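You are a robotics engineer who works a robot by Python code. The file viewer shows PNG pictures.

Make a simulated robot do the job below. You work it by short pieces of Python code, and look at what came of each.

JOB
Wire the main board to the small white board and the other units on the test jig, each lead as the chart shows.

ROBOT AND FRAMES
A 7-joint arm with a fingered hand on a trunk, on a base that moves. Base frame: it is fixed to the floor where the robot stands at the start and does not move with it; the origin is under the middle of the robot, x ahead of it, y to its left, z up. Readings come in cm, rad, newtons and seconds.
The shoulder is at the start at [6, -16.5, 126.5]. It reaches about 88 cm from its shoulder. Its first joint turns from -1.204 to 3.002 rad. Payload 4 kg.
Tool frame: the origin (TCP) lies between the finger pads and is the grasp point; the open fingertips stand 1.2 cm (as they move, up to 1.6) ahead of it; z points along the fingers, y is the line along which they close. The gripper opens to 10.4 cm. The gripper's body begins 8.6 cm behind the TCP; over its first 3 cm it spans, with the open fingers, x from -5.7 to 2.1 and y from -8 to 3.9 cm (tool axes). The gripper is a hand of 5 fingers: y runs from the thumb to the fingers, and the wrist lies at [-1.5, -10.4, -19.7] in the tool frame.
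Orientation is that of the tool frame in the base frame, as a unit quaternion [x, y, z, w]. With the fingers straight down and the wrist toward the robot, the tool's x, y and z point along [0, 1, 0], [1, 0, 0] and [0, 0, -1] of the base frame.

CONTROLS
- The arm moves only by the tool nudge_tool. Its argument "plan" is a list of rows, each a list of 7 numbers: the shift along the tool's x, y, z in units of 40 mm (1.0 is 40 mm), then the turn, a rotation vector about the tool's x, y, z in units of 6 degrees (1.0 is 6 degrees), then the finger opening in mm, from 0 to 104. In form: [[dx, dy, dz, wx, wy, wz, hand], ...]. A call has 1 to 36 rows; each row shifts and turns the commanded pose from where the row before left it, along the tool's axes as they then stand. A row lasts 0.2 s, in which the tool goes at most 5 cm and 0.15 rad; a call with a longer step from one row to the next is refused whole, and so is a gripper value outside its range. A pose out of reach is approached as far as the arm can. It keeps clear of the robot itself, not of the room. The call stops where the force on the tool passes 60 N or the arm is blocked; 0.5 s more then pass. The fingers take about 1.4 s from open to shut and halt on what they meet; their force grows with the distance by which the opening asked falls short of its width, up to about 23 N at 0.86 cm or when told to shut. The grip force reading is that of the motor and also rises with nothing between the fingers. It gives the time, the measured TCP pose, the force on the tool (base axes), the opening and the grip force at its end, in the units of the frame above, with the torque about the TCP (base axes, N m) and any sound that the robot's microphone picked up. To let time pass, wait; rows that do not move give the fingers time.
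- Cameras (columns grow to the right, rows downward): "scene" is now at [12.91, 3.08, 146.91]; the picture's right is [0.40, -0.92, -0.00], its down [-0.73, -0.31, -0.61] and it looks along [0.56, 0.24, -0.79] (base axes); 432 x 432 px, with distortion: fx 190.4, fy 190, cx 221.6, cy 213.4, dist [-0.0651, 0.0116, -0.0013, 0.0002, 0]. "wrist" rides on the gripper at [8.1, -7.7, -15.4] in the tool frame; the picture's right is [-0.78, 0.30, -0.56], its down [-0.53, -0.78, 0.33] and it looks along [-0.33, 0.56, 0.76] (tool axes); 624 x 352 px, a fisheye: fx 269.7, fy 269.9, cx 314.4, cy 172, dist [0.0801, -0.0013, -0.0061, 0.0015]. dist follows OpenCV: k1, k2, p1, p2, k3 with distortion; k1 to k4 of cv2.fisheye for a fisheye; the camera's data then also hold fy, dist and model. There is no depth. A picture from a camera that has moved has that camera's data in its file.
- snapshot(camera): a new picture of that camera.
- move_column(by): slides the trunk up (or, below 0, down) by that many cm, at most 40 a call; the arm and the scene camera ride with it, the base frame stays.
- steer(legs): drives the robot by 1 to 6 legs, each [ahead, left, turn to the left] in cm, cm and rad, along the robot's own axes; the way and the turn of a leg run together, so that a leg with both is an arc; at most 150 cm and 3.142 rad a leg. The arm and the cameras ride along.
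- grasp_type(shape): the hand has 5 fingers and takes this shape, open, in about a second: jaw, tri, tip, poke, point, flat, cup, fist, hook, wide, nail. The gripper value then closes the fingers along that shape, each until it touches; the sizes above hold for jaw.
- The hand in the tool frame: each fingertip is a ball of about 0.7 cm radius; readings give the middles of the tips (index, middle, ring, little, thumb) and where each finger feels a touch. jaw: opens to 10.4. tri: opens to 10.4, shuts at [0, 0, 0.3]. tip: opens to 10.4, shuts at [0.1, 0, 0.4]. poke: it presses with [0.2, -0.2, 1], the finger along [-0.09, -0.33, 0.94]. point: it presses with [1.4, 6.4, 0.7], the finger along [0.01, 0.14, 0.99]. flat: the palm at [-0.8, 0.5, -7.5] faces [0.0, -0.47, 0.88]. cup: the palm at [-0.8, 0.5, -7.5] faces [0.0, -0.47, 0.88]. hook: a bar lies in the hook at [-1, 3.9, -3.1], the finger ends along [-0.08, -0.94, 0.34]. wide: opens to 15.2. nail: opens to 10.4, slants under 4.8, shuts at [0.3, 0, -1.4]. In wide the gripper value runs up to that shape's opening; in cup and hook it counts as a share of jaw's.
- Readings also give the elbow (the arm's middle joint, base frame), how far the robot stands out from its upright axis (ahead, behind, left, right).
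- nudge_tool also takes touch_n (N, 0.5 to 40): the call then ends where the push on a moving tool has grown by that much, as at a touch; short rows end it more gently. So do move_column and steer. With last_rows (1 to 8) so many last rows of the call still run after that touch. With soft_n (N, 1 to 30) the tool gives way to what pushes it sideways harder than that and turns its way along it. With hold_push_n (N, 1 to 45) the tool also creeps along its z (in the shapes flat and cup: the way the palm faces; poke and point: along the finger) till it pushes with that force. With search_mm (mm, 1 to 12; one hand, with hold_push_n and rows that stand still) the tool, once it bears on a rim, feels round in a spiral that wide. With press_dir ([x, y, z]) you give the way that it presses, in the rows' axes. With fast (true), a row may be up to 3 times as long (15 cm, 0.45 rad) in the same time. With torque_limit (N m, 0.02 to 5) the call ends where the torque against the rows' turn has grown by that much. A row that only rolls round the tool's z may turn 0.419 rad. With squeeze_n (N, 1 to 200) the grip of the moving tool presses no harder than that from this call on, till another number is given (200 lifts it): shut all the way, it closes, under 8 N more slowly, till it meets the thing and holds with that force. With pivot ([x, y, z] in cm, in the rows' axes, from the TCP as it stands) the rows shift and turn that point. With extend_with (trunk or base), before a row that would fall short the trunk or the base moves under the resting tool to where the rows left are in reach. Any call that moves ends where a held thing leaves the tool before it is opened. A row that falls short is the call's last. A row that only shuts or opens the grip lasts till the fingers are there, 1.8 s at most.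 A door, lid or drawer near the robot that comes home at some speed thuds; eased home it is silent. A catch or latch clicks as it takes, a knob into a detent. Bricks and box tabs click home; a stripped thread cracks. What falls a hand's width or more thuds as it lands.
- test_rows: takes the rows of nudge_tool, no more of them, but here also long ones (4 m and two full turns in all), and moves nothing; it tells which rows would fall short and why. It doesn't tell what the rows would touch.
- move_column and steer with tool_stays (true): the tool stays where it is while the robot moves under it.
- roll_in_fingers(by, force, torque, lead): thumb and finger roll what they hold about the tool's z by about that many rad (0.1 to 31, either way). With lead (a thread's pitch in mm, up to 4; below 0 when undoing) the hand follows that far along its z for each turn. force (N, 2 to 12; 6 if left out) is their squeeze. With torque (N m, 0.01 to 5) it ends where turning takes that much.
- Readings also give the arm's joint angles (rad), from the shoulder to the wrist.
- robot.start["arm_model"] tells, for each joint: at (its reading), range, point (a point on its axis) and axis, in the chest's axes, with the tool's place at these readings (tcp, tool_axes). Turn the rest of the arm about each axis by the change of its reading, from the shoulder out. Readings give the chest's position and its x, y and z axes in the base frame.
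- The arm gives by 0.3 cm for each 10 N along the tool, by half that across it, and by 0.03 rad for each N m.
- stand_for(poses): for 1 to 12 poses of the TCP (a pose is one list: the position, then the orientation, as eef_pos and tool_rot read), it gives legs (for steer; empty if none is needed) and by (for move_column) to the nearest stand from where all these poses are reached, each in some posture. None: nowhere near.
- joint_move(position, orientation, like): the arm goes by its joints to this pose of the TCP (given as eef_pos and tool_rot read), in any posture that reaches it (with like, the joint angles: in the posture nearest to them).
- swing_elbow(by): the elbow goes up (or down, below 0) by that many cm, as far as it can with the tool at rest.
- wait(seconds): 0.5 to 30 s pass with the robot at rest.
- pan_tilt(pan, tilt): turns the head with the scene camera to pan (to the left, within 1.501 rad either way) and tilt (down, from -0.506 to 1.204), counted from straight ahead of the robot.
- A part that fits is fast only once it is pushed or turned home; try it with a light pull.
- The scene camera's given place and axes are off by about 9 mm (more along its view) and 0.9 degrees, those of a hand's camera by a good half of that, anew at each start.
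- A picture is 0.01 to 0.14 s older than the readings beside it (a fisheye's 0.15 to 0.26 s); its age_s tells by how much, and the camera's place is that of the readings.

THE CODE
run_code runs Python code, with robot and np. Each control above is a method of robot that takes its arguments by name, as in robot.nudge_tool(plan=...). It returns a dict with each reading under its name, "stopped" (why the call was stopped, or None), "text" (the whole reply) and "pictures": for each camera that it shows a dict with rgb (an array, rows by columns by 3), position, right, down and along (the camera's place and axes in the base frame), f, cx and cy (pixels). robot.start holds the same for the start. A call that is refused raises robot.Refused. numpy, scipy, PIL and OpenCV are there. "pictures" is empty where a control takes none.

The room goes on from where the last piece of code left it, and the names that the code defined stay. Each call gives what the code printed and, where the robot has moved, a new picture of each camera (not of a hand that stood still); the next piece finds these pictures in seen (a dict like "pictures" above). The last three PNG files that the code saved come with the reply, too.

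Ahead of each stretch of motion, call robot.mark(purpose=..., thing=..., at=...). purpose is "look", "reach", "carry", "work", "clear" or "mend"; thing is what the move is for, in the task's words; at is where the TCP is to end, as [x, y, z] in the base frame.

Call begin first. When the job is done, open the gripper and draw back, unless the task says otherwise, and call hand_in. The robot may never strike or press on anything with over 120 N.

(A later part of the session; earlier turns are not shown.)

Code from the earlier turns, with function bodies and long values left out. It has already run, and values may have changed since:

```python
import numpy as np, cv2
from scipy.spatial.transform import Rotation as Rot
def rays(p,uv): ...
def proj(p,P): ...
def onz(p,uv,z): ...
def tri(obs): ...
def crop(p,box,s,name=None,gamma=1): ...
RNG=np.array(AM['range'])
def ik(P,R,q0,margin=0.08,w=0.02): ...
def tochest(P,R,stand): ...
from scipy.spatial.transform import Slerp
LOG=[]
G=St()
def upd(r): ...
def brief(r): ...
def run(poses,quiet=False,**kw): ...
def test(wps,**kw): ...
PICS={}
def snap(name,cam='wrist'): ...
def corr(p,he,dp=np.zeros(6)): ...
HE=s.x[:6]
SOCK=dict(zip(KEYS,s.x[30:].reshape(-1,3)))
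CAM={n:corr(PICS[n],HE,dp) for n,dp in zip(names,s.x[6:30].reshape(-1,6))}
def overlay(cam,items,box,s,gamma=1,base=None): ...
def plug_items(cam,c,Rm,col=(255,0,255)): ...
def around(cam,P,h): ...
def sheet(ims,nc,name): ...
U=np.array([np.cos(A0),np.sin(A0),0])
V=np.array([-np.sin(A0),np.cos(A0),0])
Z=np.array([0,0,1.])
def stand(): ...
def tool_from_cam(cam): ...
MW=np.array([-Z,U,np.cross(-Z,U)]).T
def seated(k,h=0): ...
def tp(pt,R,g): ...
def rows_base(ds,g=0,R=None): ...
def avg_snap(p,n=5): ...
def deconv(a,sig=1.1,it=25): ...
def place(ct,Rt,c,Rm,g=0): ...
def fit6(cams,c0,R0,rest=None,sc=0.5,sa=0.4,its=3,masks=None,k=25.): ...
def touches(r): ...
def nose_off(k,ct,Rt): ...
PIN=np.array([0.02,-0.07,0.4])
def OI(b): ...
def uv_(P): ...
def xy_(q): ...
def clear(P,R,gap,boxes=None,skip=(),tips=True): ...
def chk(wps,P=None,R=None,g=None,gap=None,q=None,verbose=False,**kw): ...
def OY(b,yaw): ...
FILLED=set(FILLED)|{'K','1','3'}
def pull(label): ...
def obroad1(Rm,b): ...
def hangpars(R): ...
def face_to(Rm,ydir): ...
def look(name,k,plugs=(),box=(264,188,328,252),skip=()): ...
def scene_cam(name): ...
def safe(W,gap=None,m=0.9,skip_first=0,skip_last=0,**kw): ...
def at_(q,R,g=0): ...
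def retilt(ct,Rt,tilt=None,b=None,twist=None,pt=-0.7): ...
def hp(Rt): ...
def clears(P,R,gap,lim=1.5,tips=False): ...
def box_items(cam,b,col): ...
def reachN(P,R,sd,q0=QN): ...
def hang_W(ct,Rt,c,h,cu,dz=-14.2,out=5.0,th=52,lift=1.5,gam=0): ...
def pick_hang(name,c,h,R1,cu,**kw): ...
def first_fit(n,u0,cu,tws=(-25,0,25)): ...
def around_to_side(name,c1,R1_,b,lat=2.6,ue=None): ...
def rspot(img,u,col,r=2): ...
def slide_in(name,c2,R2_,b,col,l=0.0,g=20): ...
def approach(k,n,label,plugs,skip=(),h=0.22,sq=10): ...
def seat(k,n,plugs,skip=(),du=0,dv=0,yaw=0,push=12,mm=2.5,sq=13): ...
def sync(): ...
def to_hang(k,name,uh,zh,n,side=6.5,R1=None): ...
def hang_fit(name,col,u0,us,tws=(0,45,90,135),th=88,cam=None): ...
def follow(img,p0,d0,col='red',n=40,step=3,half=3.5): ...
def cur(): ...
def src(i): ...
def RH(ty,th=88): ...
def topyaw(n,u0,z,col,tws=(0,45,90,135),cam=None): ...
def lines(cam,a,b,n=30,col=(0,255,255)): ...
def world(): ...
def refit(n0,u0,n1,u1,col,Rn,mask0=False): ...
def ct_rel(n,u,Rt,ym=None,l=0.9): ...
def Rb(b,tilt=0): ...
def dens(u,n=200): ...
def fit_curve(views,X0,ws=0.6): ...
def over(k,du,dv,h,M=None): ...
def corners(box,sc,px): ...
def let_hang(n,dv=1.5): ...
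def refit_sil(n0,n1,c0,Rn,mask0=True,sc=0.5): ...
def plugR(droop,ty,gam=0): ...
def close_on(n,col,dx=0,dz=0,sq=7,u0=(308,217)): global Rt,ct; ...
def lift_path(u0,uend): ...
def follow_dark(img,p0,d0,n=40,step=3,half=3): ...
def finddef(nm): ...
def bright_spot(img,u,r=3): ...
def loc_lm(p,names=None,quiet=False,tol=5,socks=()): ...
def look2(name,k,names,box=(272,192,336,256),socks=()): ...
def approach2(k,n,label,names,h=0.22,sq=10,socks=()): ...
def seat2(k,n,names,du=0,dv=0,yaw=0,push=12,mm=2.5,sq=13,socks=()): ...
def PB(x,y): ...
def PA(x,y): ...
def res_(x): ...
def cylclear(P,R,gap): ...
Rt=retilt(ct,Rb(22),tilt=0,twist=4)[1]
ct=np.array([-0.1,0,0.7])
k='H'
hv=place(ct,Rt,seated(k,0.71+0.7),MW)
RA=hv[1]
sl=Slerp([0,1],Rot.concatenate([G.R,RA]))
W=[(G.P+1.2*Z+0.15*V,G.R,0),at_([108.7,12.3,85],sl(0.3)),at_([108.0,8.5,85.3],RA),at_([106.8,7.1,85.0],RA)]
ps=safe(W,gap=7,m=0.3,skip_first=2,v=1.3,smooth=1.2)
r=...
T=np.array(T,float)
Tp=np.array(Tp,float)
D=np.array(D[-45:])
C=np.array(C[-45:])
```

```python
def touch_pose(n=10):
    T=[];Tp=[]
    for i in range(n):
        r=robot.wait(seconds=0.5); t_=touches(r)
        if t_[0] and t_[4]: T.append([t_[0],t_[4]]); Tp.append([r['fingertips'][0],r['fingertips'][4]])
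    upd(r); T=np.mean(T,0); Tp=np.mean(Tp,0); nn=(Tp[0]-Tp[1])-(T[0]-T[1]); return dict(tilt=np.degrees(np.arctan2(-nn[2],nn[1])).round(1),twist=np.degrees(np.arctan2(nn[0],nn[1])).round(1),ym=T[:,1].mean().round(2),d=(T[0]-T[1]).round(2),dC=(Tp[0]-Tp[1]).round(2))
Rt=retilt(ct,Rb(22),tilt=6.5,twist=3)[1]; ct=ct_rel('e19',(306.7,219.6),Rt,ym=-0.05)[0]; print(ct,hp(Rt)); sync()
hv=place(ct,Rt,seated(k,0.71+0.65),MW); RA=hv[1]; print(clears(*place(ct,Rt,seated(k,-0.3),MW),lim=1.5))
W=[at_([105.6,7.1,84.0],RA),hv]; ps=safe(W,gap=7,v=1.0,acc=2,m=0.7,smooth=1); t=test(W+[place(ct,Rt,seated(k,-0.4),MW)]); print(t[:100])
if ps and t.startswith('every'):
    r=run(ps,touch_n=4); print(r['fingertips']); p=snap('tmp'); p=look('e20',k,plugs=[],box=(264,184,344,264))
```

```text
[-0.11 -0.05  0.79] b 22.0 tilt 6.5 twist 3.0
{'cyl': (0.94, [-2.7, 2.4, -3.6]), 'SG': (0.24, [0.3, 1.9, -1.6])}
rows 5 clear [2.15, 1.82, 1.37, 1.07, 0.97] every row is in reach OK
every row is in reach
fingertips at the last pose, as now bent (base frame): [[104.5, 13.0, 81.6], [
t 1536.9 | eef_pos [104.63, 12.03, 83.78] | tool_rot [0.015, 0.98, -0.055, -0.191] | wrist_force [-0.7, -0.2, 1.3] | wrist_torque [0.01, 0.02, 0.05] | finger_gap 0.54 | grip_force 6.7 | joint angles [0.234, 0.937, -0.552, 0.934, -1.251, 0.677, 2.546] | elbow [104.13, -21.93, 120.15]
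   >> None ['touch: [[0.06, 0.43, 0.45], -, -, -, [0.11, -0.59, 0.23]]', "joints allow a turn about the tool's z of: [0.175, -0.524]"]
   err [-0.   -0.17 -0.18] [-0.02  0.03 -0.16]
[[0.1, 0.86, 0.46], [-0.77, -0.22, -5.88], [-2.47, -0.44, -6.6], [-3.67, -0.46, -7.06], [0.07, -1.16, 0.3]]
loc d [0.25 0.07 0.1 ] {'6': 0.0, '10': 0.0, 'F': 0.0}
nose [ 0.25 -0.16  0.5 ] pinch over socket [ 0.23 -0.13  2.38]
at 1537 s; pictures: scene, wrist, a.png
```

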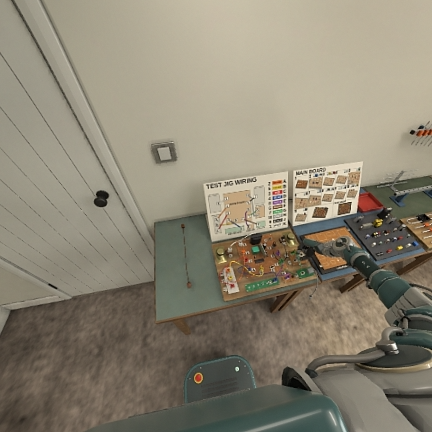

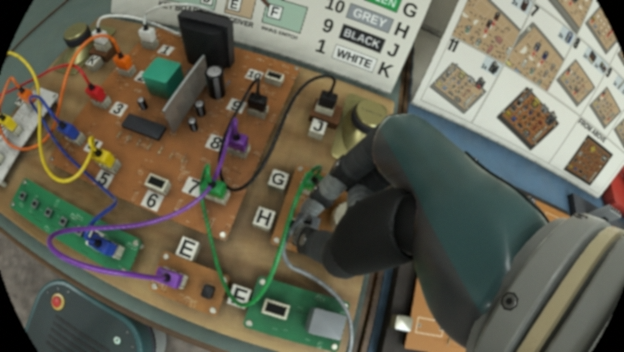

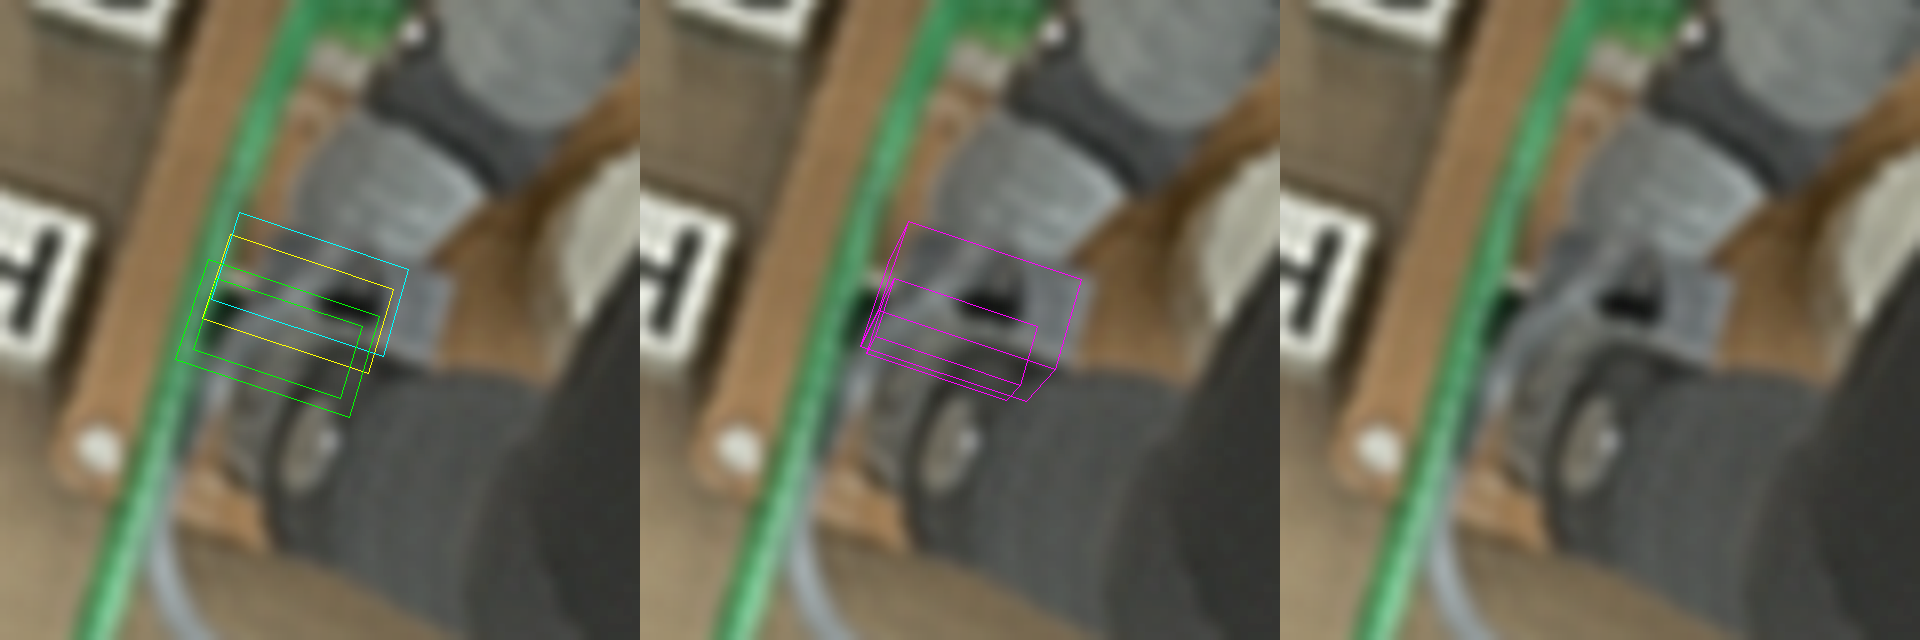

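```python
ct=ct+np.array([-0.06,0,0]); Rt=retilt(ct,Rt,twist=4)[1]; p=approach(k,'e21',"grey lead, plug into socket H",[],h=0.22,sq=9); print(touch_pose(8))
```

```text
t 1537.8 | eef_pos [104.47, 12.14, 83.61] | tool_rot [0.021, 0.98, -0.055, -0.193] | wrist_force [-0.9, 0.3, -0.5] | wrist_torque [-0.01, 0.01, 0.03] | finger_gap 0.42 | grip_force 8.6 | joint angles [0.234, 0.934, -0.557, 0.935, -1.257, 0.667, 2.559] | elbow [104.27, -22.16, 119.98]
   >> None ['touch: [[0.1, 0.37, 0.44], -, -, -, [0.15, -0.52, 0.21]]', "joints allow a turn about the tool's z of: [0.175, -0.524]"]
   err [-0.11 -0.06  0.06] [-0.14  0.22  0.16]
[[0.1, 0.86, 0.46], [-0.77, -0.22, -5.88], [-2.47, -0.44, -6.6], [-3.67, -0.46, -7.06], [0.07, -1.16, 0.3]]
loc d [ 0.13 -0.02  0.05] {'6': 0.1, '10': 0.1, 'F': 0.0}
nose [ 0.04 -0.12  0.25] pinch over socket [-0.05 -0.08  2.17]
{'tilt': np.float64(-3.4), 'twist': np.float64(2.2), 'ym': np.float64(-0.09), 'd': array([-0.01,  1.  ,  0.1 ]), 'dC': array([0.03, 2.02, 0.16])}
at 1542 s; pictures: scene, wrist, a.png
```

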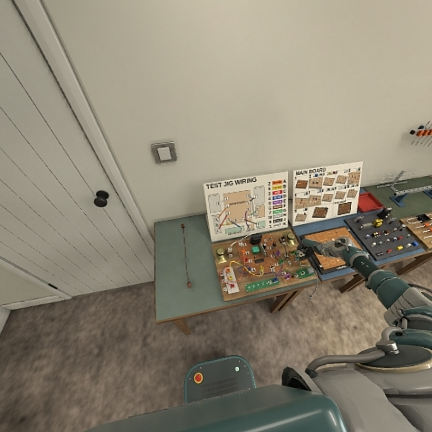

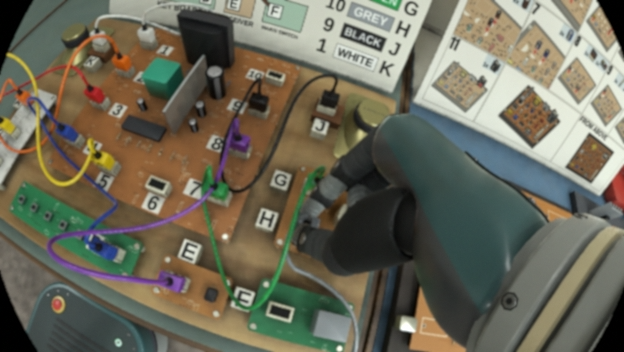

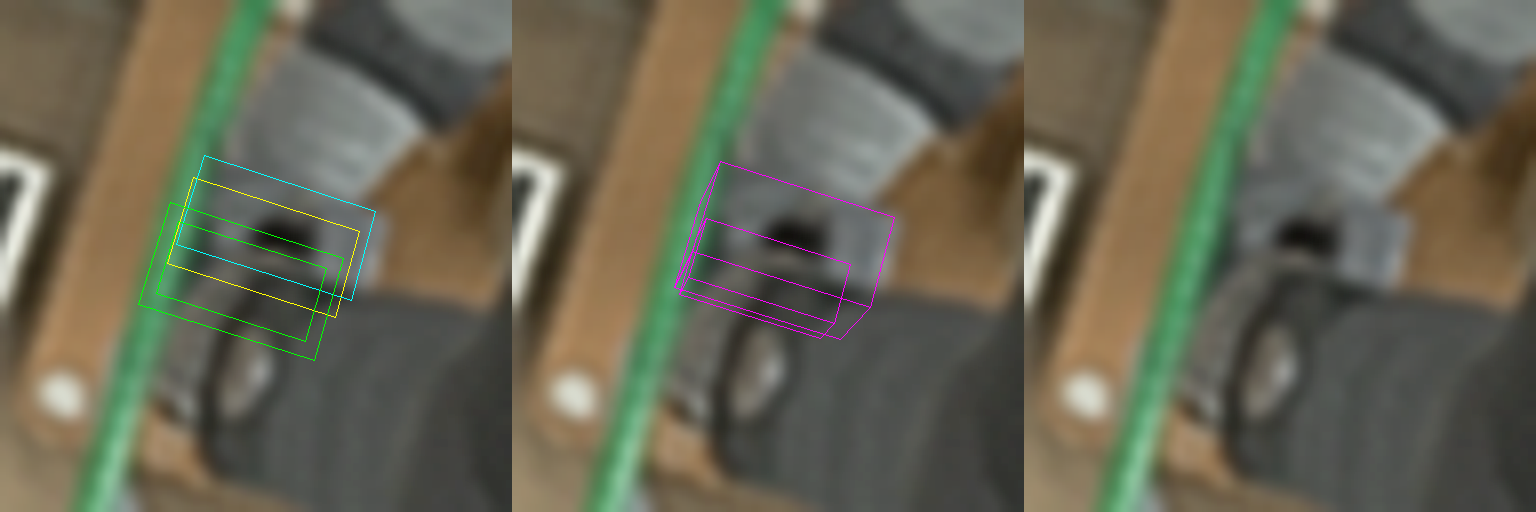

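```python
print(touch_pose(14)); print(G.r['wrist_force'],G.r.get('mean force'))
img=avg_snap(PICS['e21'],12); d6=np.clip((deconv(img,it=15).astype(float)-20)*1.8,0,255).astype(np.uint8)
img0=PICS['e9']['rgb'].astype(float); d0=np.clip((deconv(img0,it=8).astype(float)-20)*1.8,0,255).astype(np.uint8)
sheet([crop(d6,(284,196,332,250),14),crop(d0,(284,196,332,250),14)],2,'a.png')
```

```text
{'tilt': np.float64(-2.0), 'twist': np.float64(4.3), 'ym': np.float64(-0.06), 'd': array([0.01, 0.93, 0.14]), 'dC': array([0.09, 2.01, 0.18])}
[-0.4, -0.1, 0.3] [-0.1, 0.21, 0.08]
at 1549 s; pictures: scene, wrist, a.png
```

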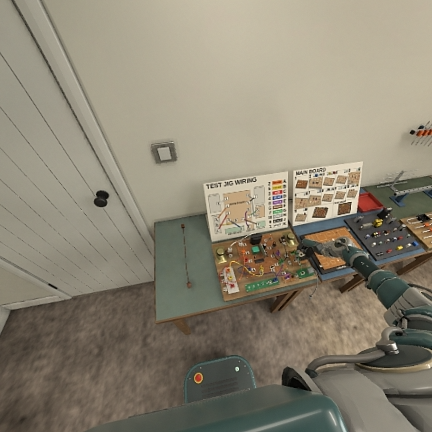

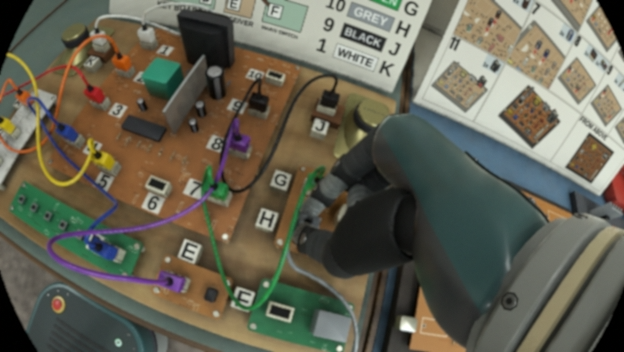

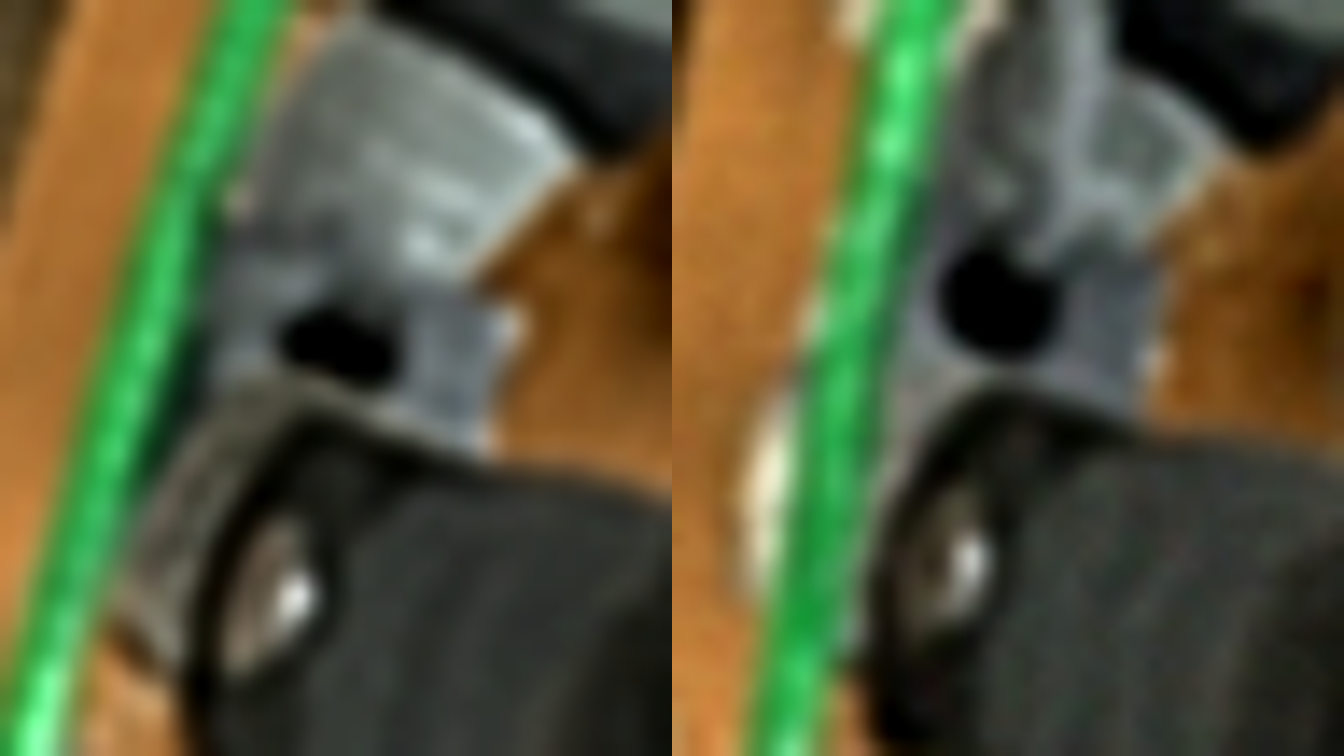

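```python
Rt=retilt(ct,Rb(22),tilt=2,twist=4)[1]; ct=ct_rel('e21',(307.4,219.4),Rt,ym=-0.05)[0]; print(ct,Rt.T@(PIN-ct))
G.P,G.R=tool_from_cam(CAM['e21']); print(nose_off(k,ct,Rt))
p=approach(k,'e22',"grey lead, plug into socket H",[],h=0.22,sq=9)
```

```text
[-0.18 -0.05  0.85] [-0.5  -0.02  0.  ]
[ 0.03 -0.23  0.18]
t 1550.0 | eef_pos [104.47, 12.44, 83.64] | tool_rot [0.016, 0.981, -0.015, -0.191] | wrist_force [-0.1, 0.8, -0.3] | wrist_torque [-0.03, 0.05, 0.0] | finger_gap 0.66 | grip_force 8.9 | joint angles [0.171, 0.923, -0.489, 0.96, -1.196, 0.613, 2.464] | elbow [103.95, -23.47, 119.29]
   >> None ['touch: [[0.15, 0.35, 0.39], -, -, -, [0.09, -0.52, 0.16]]', "joints allow a turn about the tool's z of: [0.175, -0.524]"]
   err [-0.12  0.3   0.02] [-0.04  0.01 -0.16]
[[0.13, 0.85, 0.42], [-0.77, -0.22, -5.88], [-2.47, -0.44, -6.6], [-3.67, -0.46, -7.06], [-0.01, -1.15, 0.22]]
loc d [ 0.22 -0.13  0.03] {'6': 0.1, '10': 0.1, 'F': 0.2}
nose [0.   0.12 0.23] pinch over socket [-0.07  0.12  2.27]
at 1550 s; pictures: scene, wrist, a.png
```

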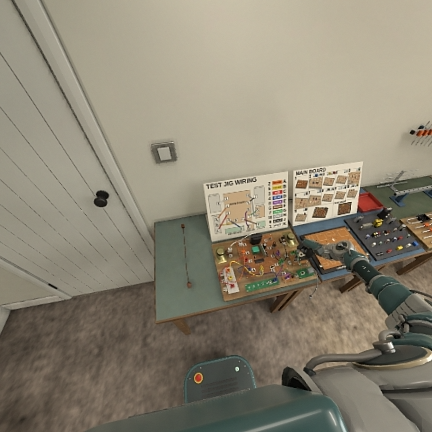

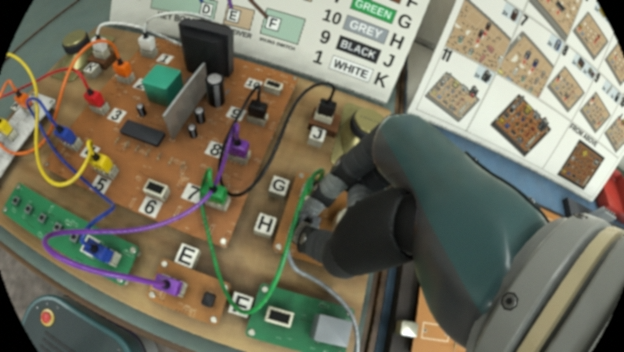

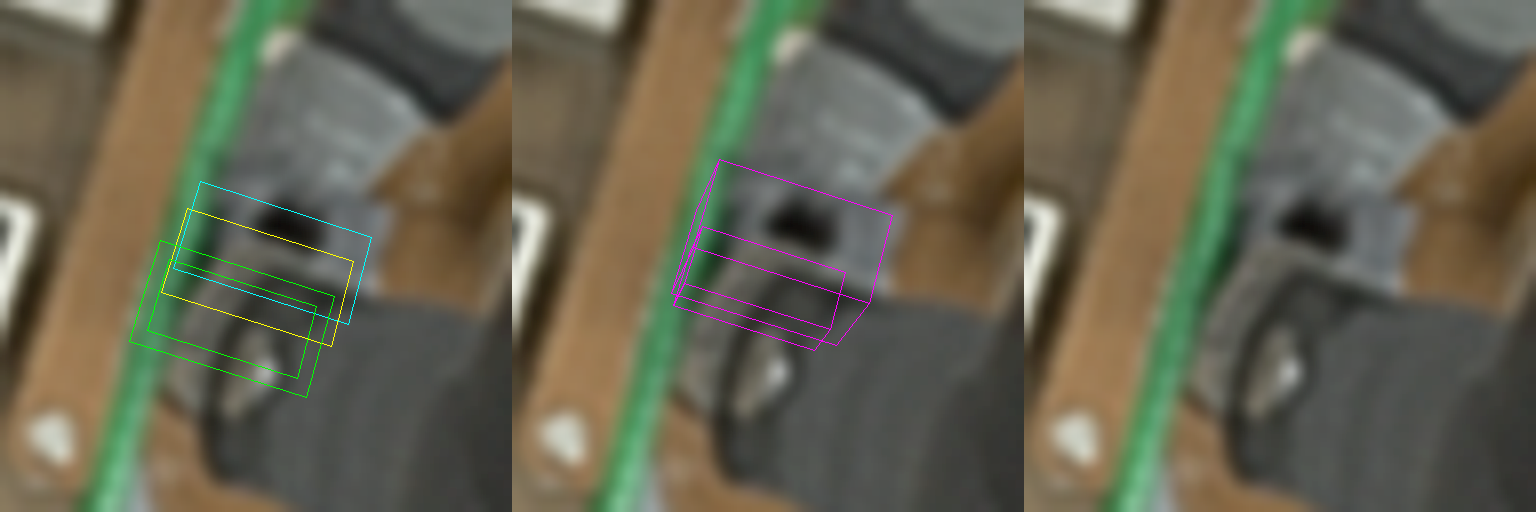

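```python
ok=seat(k,'e23',[],du=-0.06,dv=-0.07,yaw=0,push=12,mm=2.5,sq=11); print(ok)
```

```text
down [104.43, 12.38, 83.26] [0.0, 0.2, 0.8] True
t 1556.9 | eef_pos [104.29, 12.31, 82.66] | tool_rot [0.015, 0.98, -0.021, -0.195] | wrist_force [0.4, -1.2, 3.4] | wrist_torque [-0.01, 0.03, -0.01] | finger_gap 0.58 | grip_force 10.5 | joint angles [0.194, 0.894, -0.496, 0.908, -1.185, 0.634, 2.426] | elbow [103.31, -22.89, 118.99]
   >> stopped in row 6: it sank and bears again, or is held from two sides; the commanded pose is now the measured one ['mean force: [0.01, -0.59, 6.52]', 'touch: [[0.2, 0.39, 0.35], -, -, -, [0.18, -0.59, 0.28]]', "joints allow a turn about the tool's z of: [0.175, -0.349]", 'the tool went since the first touch: [-0.29, 0.0, -0.59]', 'heard: snap', 'stopped in row 6: it sank and bears again, or is held from two sides; the commanded pose is now the measured one']
[[0.2, 0.81, 0.42], [-0.77, -0.22, -5.88], [-2.47, -0.44, -6.6], [-3.67, -0.46, -7.06], [0.03, -1.11, 0.31]]
loc d [ 0.11 -0.1  -0.07] {'6': 0.1, '10': 0.1, 'F': 0.1}
nose [-0.22  0.04 -0.84] pinch over socket [-0.36  0.04  1.19]
True
at 1557 s; pictures: scene, wrist, a.png
```

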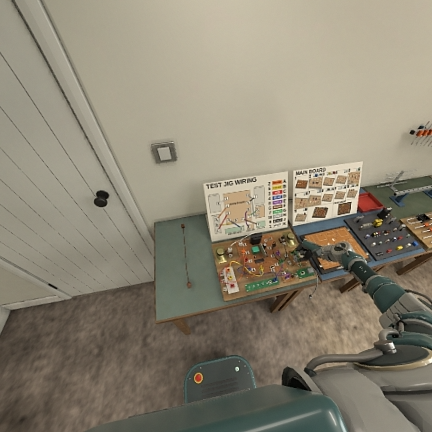

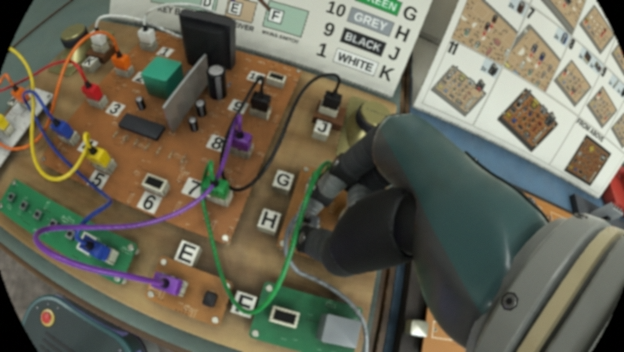

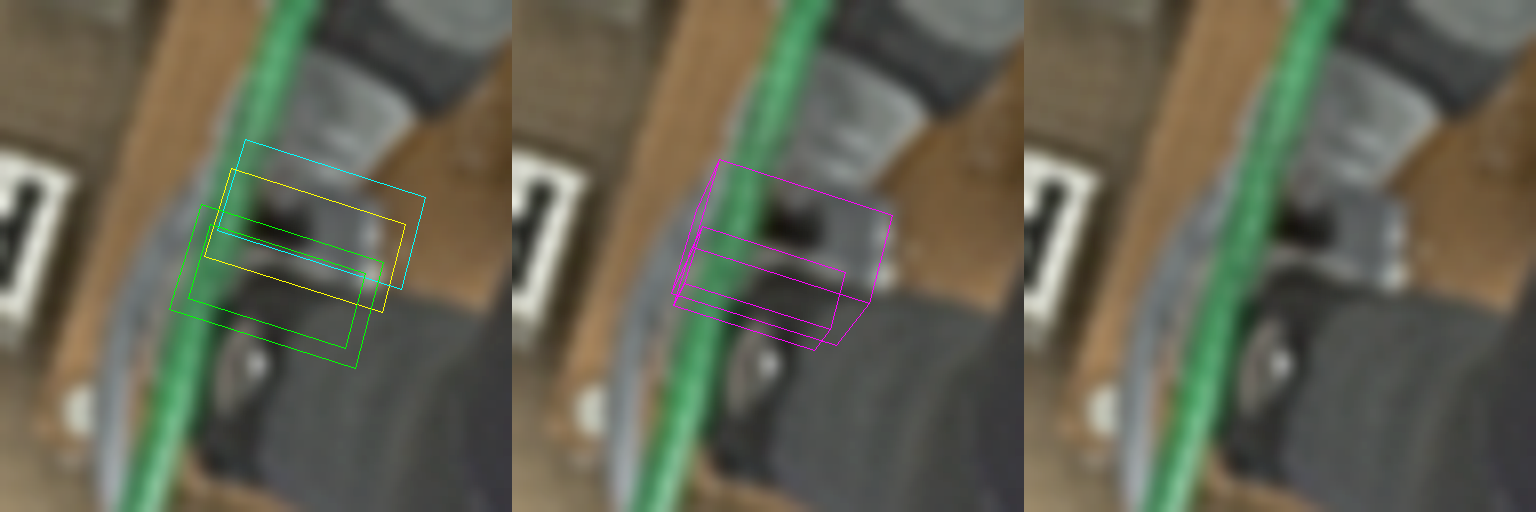

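```python
FILLED.add('H'); sync(); robot.mark(purpose="work",thing="grey lead, plug in socket H, ease upright and light pull",at=(G.P+0.25*U).tolist())
r=upd(robot.nudge_tool(plan=rows_base([0.1*U-0.03*Z,0.1*U-0.03*Z,0.06*U,0*U]))); brief(r); sync(); r=pull('grey lead, plug in socket H')
p=snap('tmp'); p=look('e24',k,plugs=[],box=(272,192,336,256)); s=scene_cam('se24'); im=np.mean([robot.snapshot(camera='scene')['pictures']['scene']['rgb'] for i in range(8)],0); crop(deconv(im,it=8),(295,270,335,310),20,'b.png',gamma=0.8)
```

```text
t 1557.8 | eef_pos [104.33, 12.25, 82.55] | tool_rot [0.014, 0.981, -0.021, -0.194] | wrist_force [-1.2, -0.9, 4.1] | wrist_torque [0.0, 0.0, 0.0] | finger_gap 0.58 | grip_force 10.6 | joint angles [0.199, 0.89, -0.492, 0.895, -1.182, 0.642, 2.416] | elbow [103.29, -22.66, 118.28]
   >> None ['touch: [[0.17, 0.49, 0.4], -, -, -, [0.19, -0.6, 0.25]]', "joints allow a turn about the tool's z of: [0.175, -0.349]"]
t 1559.2 | eef_pos [104.35, 12.25, 82.85] | tool_rot [0.014, 0.981, -0.022, -0.194] | wrist_force [-1.5, 0.7, -7.0] | wrist_torque [0.06, 0.04, 0.0] | finger_gap 0.45 | grip_force 10.9 | joint angles [0.187, 0.904, -0.496, 0.92, -1.183, 0.632, 2.433] | elbow [103.43, -22.8, 118.55]
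   >> None ['touch: [[0.09, 0.38, 0.4], -, -, -, [0.09, -0.5, 0.3]]', "joints allow a turn about the tool's z of: [0.175, -0.524]"]
loc d [ 0.12  0.02 -0.03] {'6': 0.1, '10': 0.0, 'F': 0.1}
nose [-0.02  0.03 -0.67] pinch over socket [-0.08  0.07  1.29]
scene shift [-0.4 -0.4]
at 1559 s; pictures: scene, wrist, a.png, b.png
```

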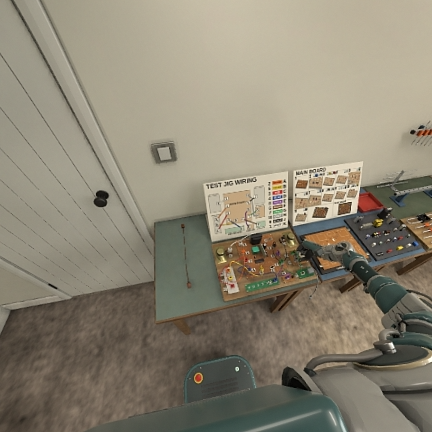

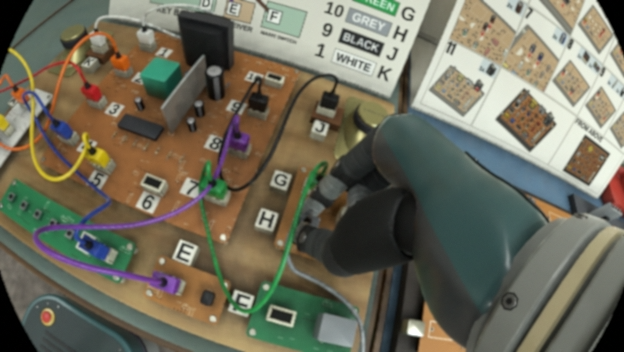

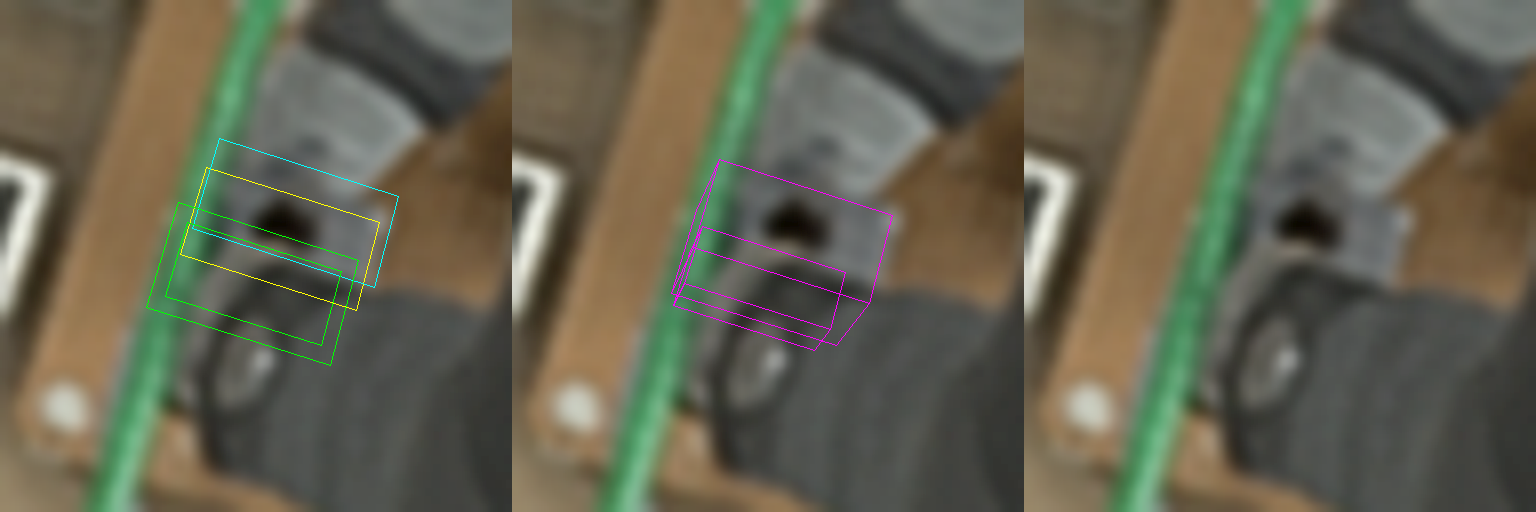

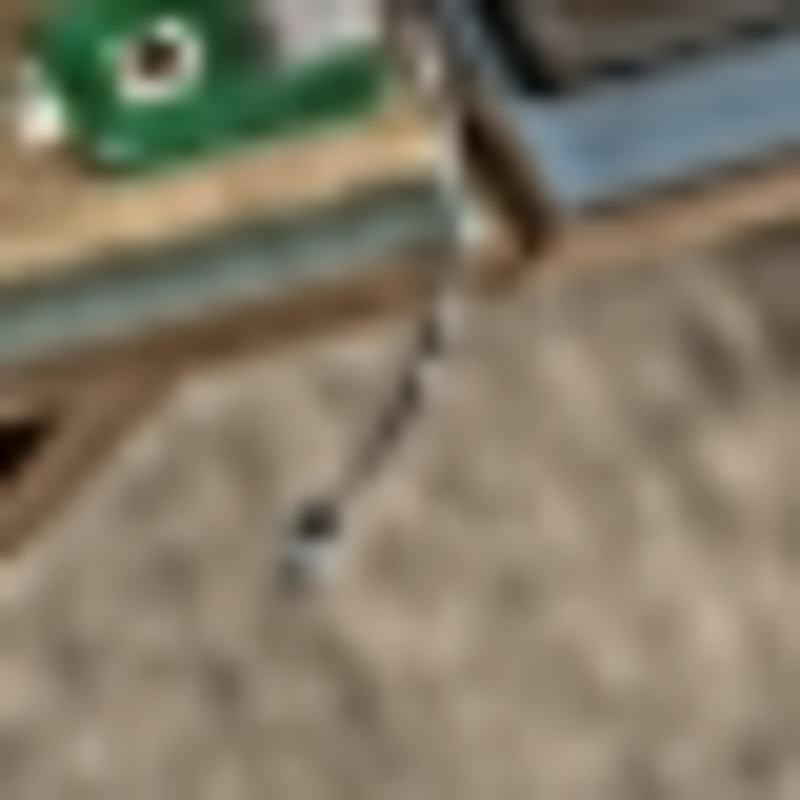

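```python
d=rays(s,(310.3,296.3))[0]
for v_ in (-6.3,-6.7,-7.1): print(v_,uv_(s['position']+d*(v_-s['position']@V)/(d@V)))
sd=stand()
def ikchk(w,dz,seeds):
    best_=None
    for q0 in seeds:
        q,e=ik(*tochest(w[0],w[1].as_matrix(),(sd[0],sd[1],sd[2],sd[3]+dz)),np.array(q0,float),margin=0.05); m=np.min(np.minimum(q-RNG[:,0],RNG[:,1]-q))
        if best_ is None or (e,-m)<(best_[0],-best_[1]): best_=(round(e,2),round(m,2),q.round(2))
    return best_
sq_=[[-0.1,0.5,-0.5,1.1,-0.4,-1.07,2.7],[-0.26,0.2,0.15,1.25,-0.7,-0.8,2.27],[0.8,0.9,-1.07,0.6,-0.67,0.9,2.3]]
for dz in (0,-6.5,-10):
    print(dz,'grip',ikchk(tp(xy_([111.3,-6.7,66]),obroad1(face_to(RH(75,89),V+2*U),24),20),dz,sq_),'10',ikchk(tp(SOCK['10']+0.6*Z,OI(25),0),dz,sq_))
```

```text
-6.3 [112.13  -6.3   64.2 ]
-6.7 [111.06  -6.7   66.29]
-7.1 [109.99  -7.1   68.38]
0 grip (np.float64(0.0), np.float64(0.2), array([ 0.03,  0.52, -0.5 ,  0.68, -0.43, -0.7 ,  2.8 ])) 10 (np.float64(0.82), np.float64(0.09), array([ 0.8 ,  0.51, -1.18,  0.12, -0.59,  0.77,  2.04]))
-6.5 grip (np.float64(0.0), np.float64(0.34), array([-0.15,  0.67, -0.42,  1.13, -0.26, -0.92,  2.66])) 10 (np.float64(0.0), np.float64(0.55), array([ 0.74,  0.8 , -1.11,  0.7 , -0.91,  0.62,  2.45]))
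-10 grip (np.float64(0.0), np.float64(0.38), array([-0.23,  0.75, -0.38,  1.3 , -0.2 , -1.01,  2.63])) 10 (np.float64(0.0), np.float64(0.4), array([ 0.78,  0.9 , -1.16,  0.87, -0.97,  0.59,  2.6 ]))
at 1559 s; pictures: none, as the robot has not moved
```

```python
sync(); q=uv_(G.P); R1=OY(25,-88); sl=Slerp([0,1],Rot.concatenate([G.R,R1]))
W=[(G.P+1.7*Z+1.0*U-0.1*V,sl(0.0),14),(xy_([q[0]+3.8,q[1]-0.5,88]),sl(0.1),18),(xy_([112,-2,89.5]),sl(0.55),24),(xy_([112.5,-10.5,86]),sl(0.93),26),(xy_([112.3,-11.8,79.5]),R1,26)]
G.g=13; ps=safe(W,m=1.0,skip_first=3,smooth=2); chk(W); G.g=0
if ps:
    robot.mark(purpose="clear",thing="grey lead, plug in socket H",at=W[1][0].tolist())
    r=run([(G.P,G.R,13)],quiet=True)
    robot.mark(purpose="reach",thing="grey lead, free plug",at=xy_([111.2,-6.7,66.5]).tolist())
    r=run(ps,touch_n=6); r=upd(robot.move_column(by=-6.5,touch_n=6)); brief(r); sync()
    p=snap('tmp'); p=snap('e25'); s=snap('se25','scene'); sheet([crop(p,(180,120,380,320),4,gamma=0.7),crop(s,(275,255,355,335),10,gamma=0.7)],2,'a.png')
```

```text
rows 16 clear [-0.13, 1.6, 3.69, 4.63, 4.87, 5.14, 5.41, 5.74, 6.02, 6.26, 6.72, 7.72, 7.91, 7.08, 6.61, 6.64] every row is in reach OK
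rows 16 clear [-0.13, 1.6, 3.69, 4.63, 4.87, 5.14, 5.41, 5.74, 6.02, 6.26, 6.72, 7.72, 7.91, 7.08, 6.61, 6.64] min (-0.13, 'SH', [0.0, -1.5, 0.4]) arm (14.3, 'switch') ik 0.0 margin 0.05 q [-0.4   1.08 -0.62  1.48 -0.29 -0.81  2.94]
t 1574.1 | eef_pos [112.88, -6.4, 79.91] | tool_rot [0.662, 0.717, 0.146, -0.162] | wrist_force [0.5, 0.4, 0.3] | wrist_torque [-0.02, 0.01, 0.03] | finger_gap 2.45 | grip_force 0.1 | joint angles [-0.468, 1.051, -0.49, 1.491, -0.291, -0.791, 2.859] | elbow [106.54, -35.17, 123.25]
   >> None ["joints allow a turn about the tool's z of: [3.142, -0.698]"]
   err [0.15 0.11 0.41] [ 0.17  0.31 -0.06]
t 1578.7 | eef_pos [112.96, -6.42, 73.41] | tool_rot [0.662, 0.717, 0.146, -0.162] | wrist_force [0.7, 0.4, 0.3] | wrist_torque [0.01, 0.01, 0.01] | finger_gap 2.45 | grip_force 0.1 | joint angles [-0.468, 1.045, -0.483, 1.487, -0.293, -0.787, 2.852] | elbow [106.35, -35.04, 117.24]
at 1579 s; pictures: scene, wrist, a.png
```

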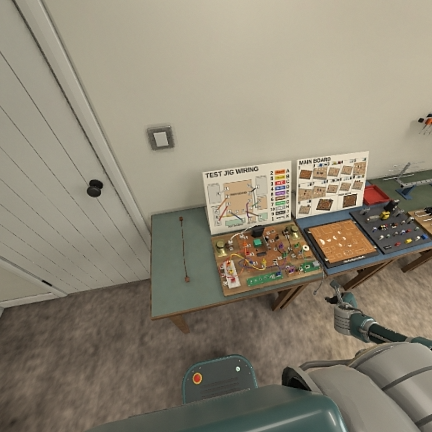

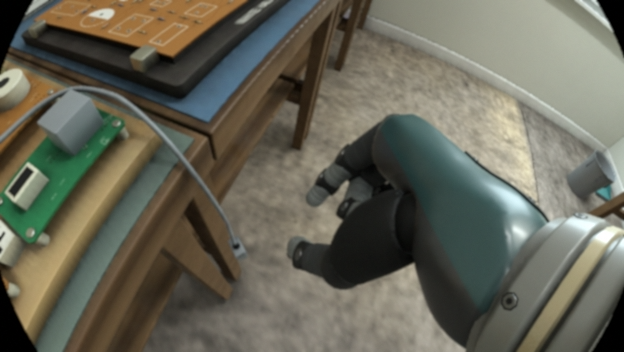

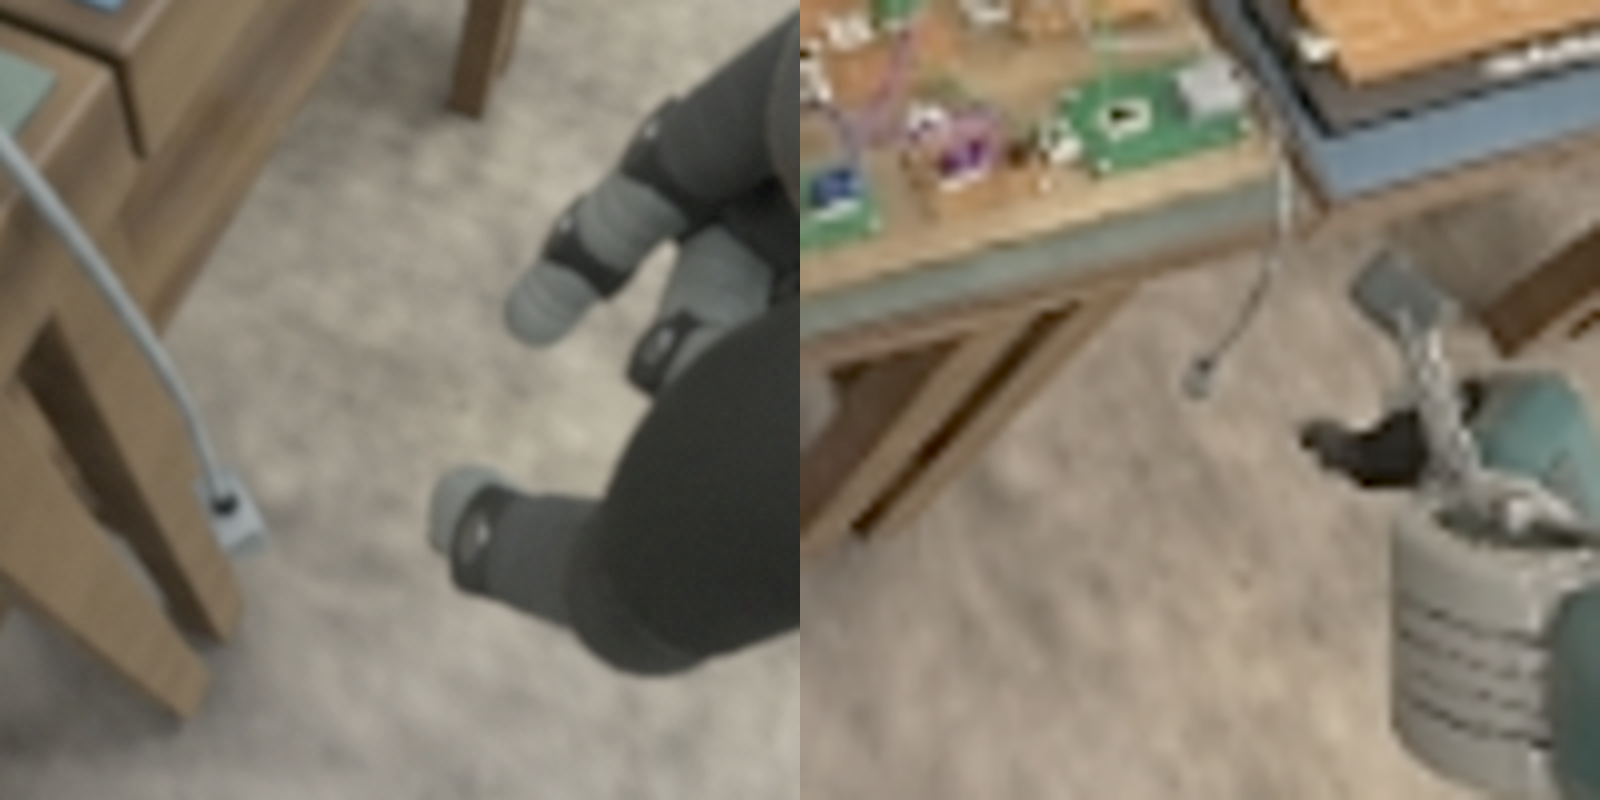

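```python
p=PICS['e25']; cam=corr(p,HE); cam['rgb']=avg_snap(p,5).astype(np.uint8); CAM['e25']=cam; s=scene_cam('se25')
u1=rspot(cam['rgb'],(236,245.5),'grey',3); X,e=tri([(cam,u1),(s,(315.0,291.2))]); print(u1,uv_(X-0.9*Z),e)
ims=[]
for z_ in (65.5,):
  X=onz(cam,[u1],z_+0.9)[0]
  for tw in (40,55,70):
    c_,R_,e=fit6([cam],X-0.9*Z,RH(tw,88),sc=0.3,sa=0.25); print(tw,uv_(c_),hangpars(R_),round(e,2)); ims.append(overlay(cam,plug_items(cam,c_,R_),around(cam,c_,16),10,0.8))
sheet(ims+[crop(deconv(cam['rgb'].astype(float),it=10),around(cam,c_,16),10,gamma=0.8)],4,'a.png')
```

```text
scene shift [-0.6 -0.4]
[235.59 246.23] [109.76  -6.99  68.07] [array([0.8, 0.4]), array([-0.1, -0.2])]
40 [110.49  -6.38  65.57] droop 81 gam -91 t-yaw 51 t_z 0.12 2.46
55 [110.36  -6.56  65.31] droop 76 gam 16 t-yaw 52 t_z 0.10 2.76
70 [110.37  -6.53  65.46] droop 79 gam 2 t-yaw 54 t_z 0.11 2.81
at 1579 s; pictures: a.png
```

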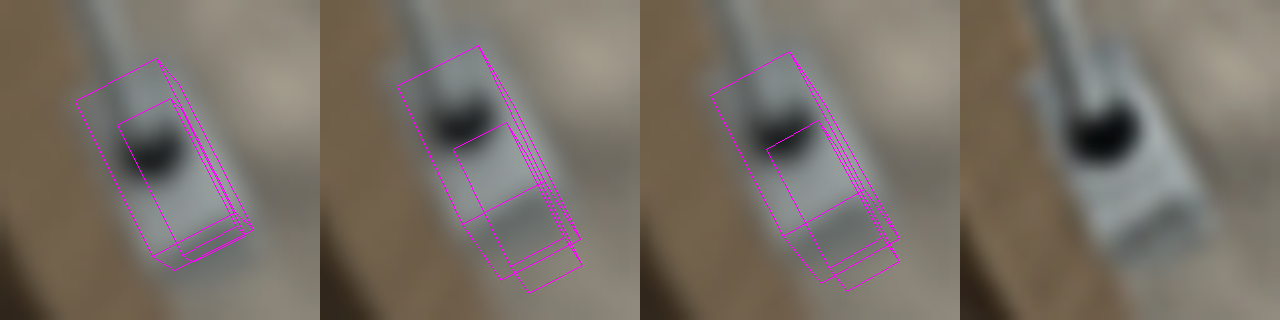

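```python
cg=xy_([110.3,-6.6,66.2]); Rn=face_to(RH(72,88),V+2*U); Rtrue=face_to(RH(52,85),V+2*U); Rg=obroad1(Rn,25); wv=Rtrue[:,1]*np.sign(Rtrue[:,1]@-Rg.apply([1.,0,0])); wv2=(wv-V)/np.linalg.norm(wv-V)
pre=tp(cg+2.8*wv2+0.4*Z,Rg,26); print(uv_(pre[0]),clear(*pre),uv_(wv),clears(*tp(cg,Rg,20),lim=2.5)); sync(); G.g=26
W=[pre]; ps=safe(W,m=1.2,v=1.8,smooth=1.5); chk(W)
if ps:
    r=run(ps,touch_n=5); p=snap('tmp'); p=snap('e26'); crop(p,(230,150,390,290),5,'b.png',gamma=0.7); print(proj(corr(p,HE),cg+0.9*Z)[0])
```

```text
[109.39  -9.44  66.96] (3.65, 'recv2', [8.4, -8.1, -16.0]) [-0.62 -0.79  0.  ] {'recv': (2.03, [8.4, -8.1, -16.0]), 'recv2': (1.53, [8.4, -8.1, -16.0]), 'mains': (1.94, [8.4, -8.1, -16.0])}
rows 7 clear [6.67, 6.59, 6.33, 5.71, 5.3, 4.07, 3.65] every row is in reach OK
rows 5 clear [6.64, 6.4, 5.54, 4.34, 3.65] min (3.65, 'recv2', [8.4, -8.1, -16.0]) arm (7.1, 'slab') ik 0.0 margin 0.17 q [-0.19  0.71 -0.52  1.22 -0.26 -1.04  2.81]
t 1582.2 | eef_pos [109.8, -4.42, 66.67] | tool_rot [0.772, 0.598, 0.183, -0.114] | wrist_force [0.4, -0.1, 0.4] | wrist_torque [-0.04, -0.02, -0.01] | finger_gap 2.45 | grip_force 0.0 | joint angles [-0.251, 0.623, -0.33, 1.232, -0.351, -1.011, 2.686] | elbow [96.71, -33.86, 105.61]
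   >> None ["joints allow a turn about the tool's z of: [3.316, -1.571]"]
   err [ 0.09 -0.13 -0.29] [-0.32 -0.38  0.28]
[268.05 203.01]
at 1582 s; pictures: scene, wrist, b.png
```

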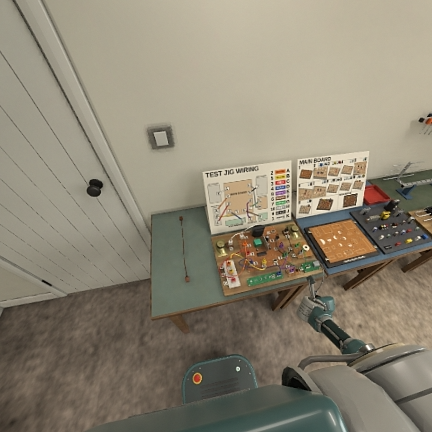

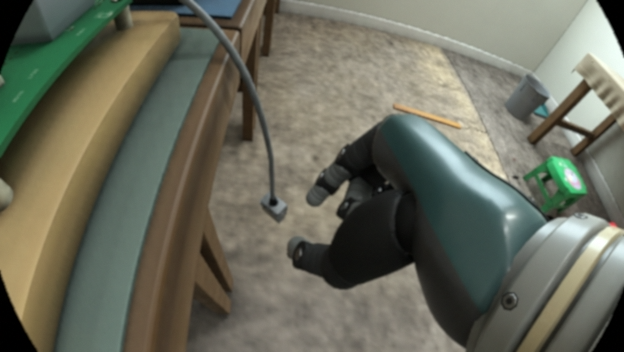

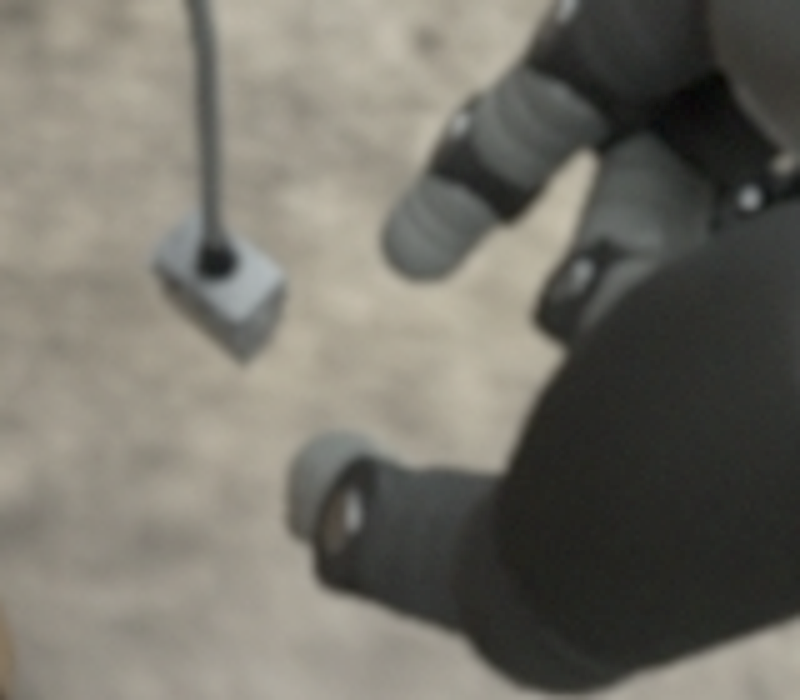

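```python
c2,R2_,c3,R3=refit('e25',(235.6,246),'e26',(272.8,201.8),'grey',face_to(RH(52,82),V+2*U))
cg=(c2+c3)/2; Rtrue=R3.copy()
for ty in (62,67,72):
    for b in (17,20,23):
        Rg=obroad1(face_to(RH(ty,88),V+2*U),b); print(ty,b,hp(Rg.inv().as_matrix()@Rtrue),clear(*tp(cg,Rg,20)))
```

```text
[235.52 246.33] [272.62 202.14] [109.98  -6.9   67.3 ] [array([0.4, 0.8]), array([-0.8, -0.8])]
[109.94  -6.96  67.3 ] droop 83 gam -31 t-yaw 51 t_z -0.12 6.615342138182514
single [109.93  -6.96  67.31] droop 83 gam -34 t-yaw 51 t_z -0.12 7.524316815780898
62 17 b 20.5 tilt 4.6 twist -11.2 (0.83, 'slab', [-1.5, -7.6, -16.0])
62 20 b 23.5 tilt 4.6 twist -11.2 (1.15, 'slab', [-1.5, -7.6, -16.0])
62 23 b 26.5 tilt 4.6 twist -11.2 (1.51, 'slab', [-1.5, -7.6, -16.0])
67 17 b 21.1 tilt 4.2 twist -16.2 (1.5, 'slab', [-1.5, -7.6, -16.0])
67 20 b 24.1 tilt 4.2 twist -16.2 (1.79, 'recv2', [8.4, -8.1, -16.0])
67 23 b 27.1 tilt 4.2 twist -16.2 (1.98, 'recv2', [8.4, -8.1, -16.0])
72 17 b 21.6 tilt 3.8 twist -21.2 (1.56, 'recv2', [8.4, -8.1, -16.0])
72 20 b 24.6 tilt 3.8 twist -21.2 (1.79, 'recv2', [8.4, -8.1, -16.0])
72 23 b 27.6 tilt 3.8 twist -21.2 (2.17, 'recv2', [8.4, -8.1, -16.0])
at 1582 s; pictures: a.png
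```

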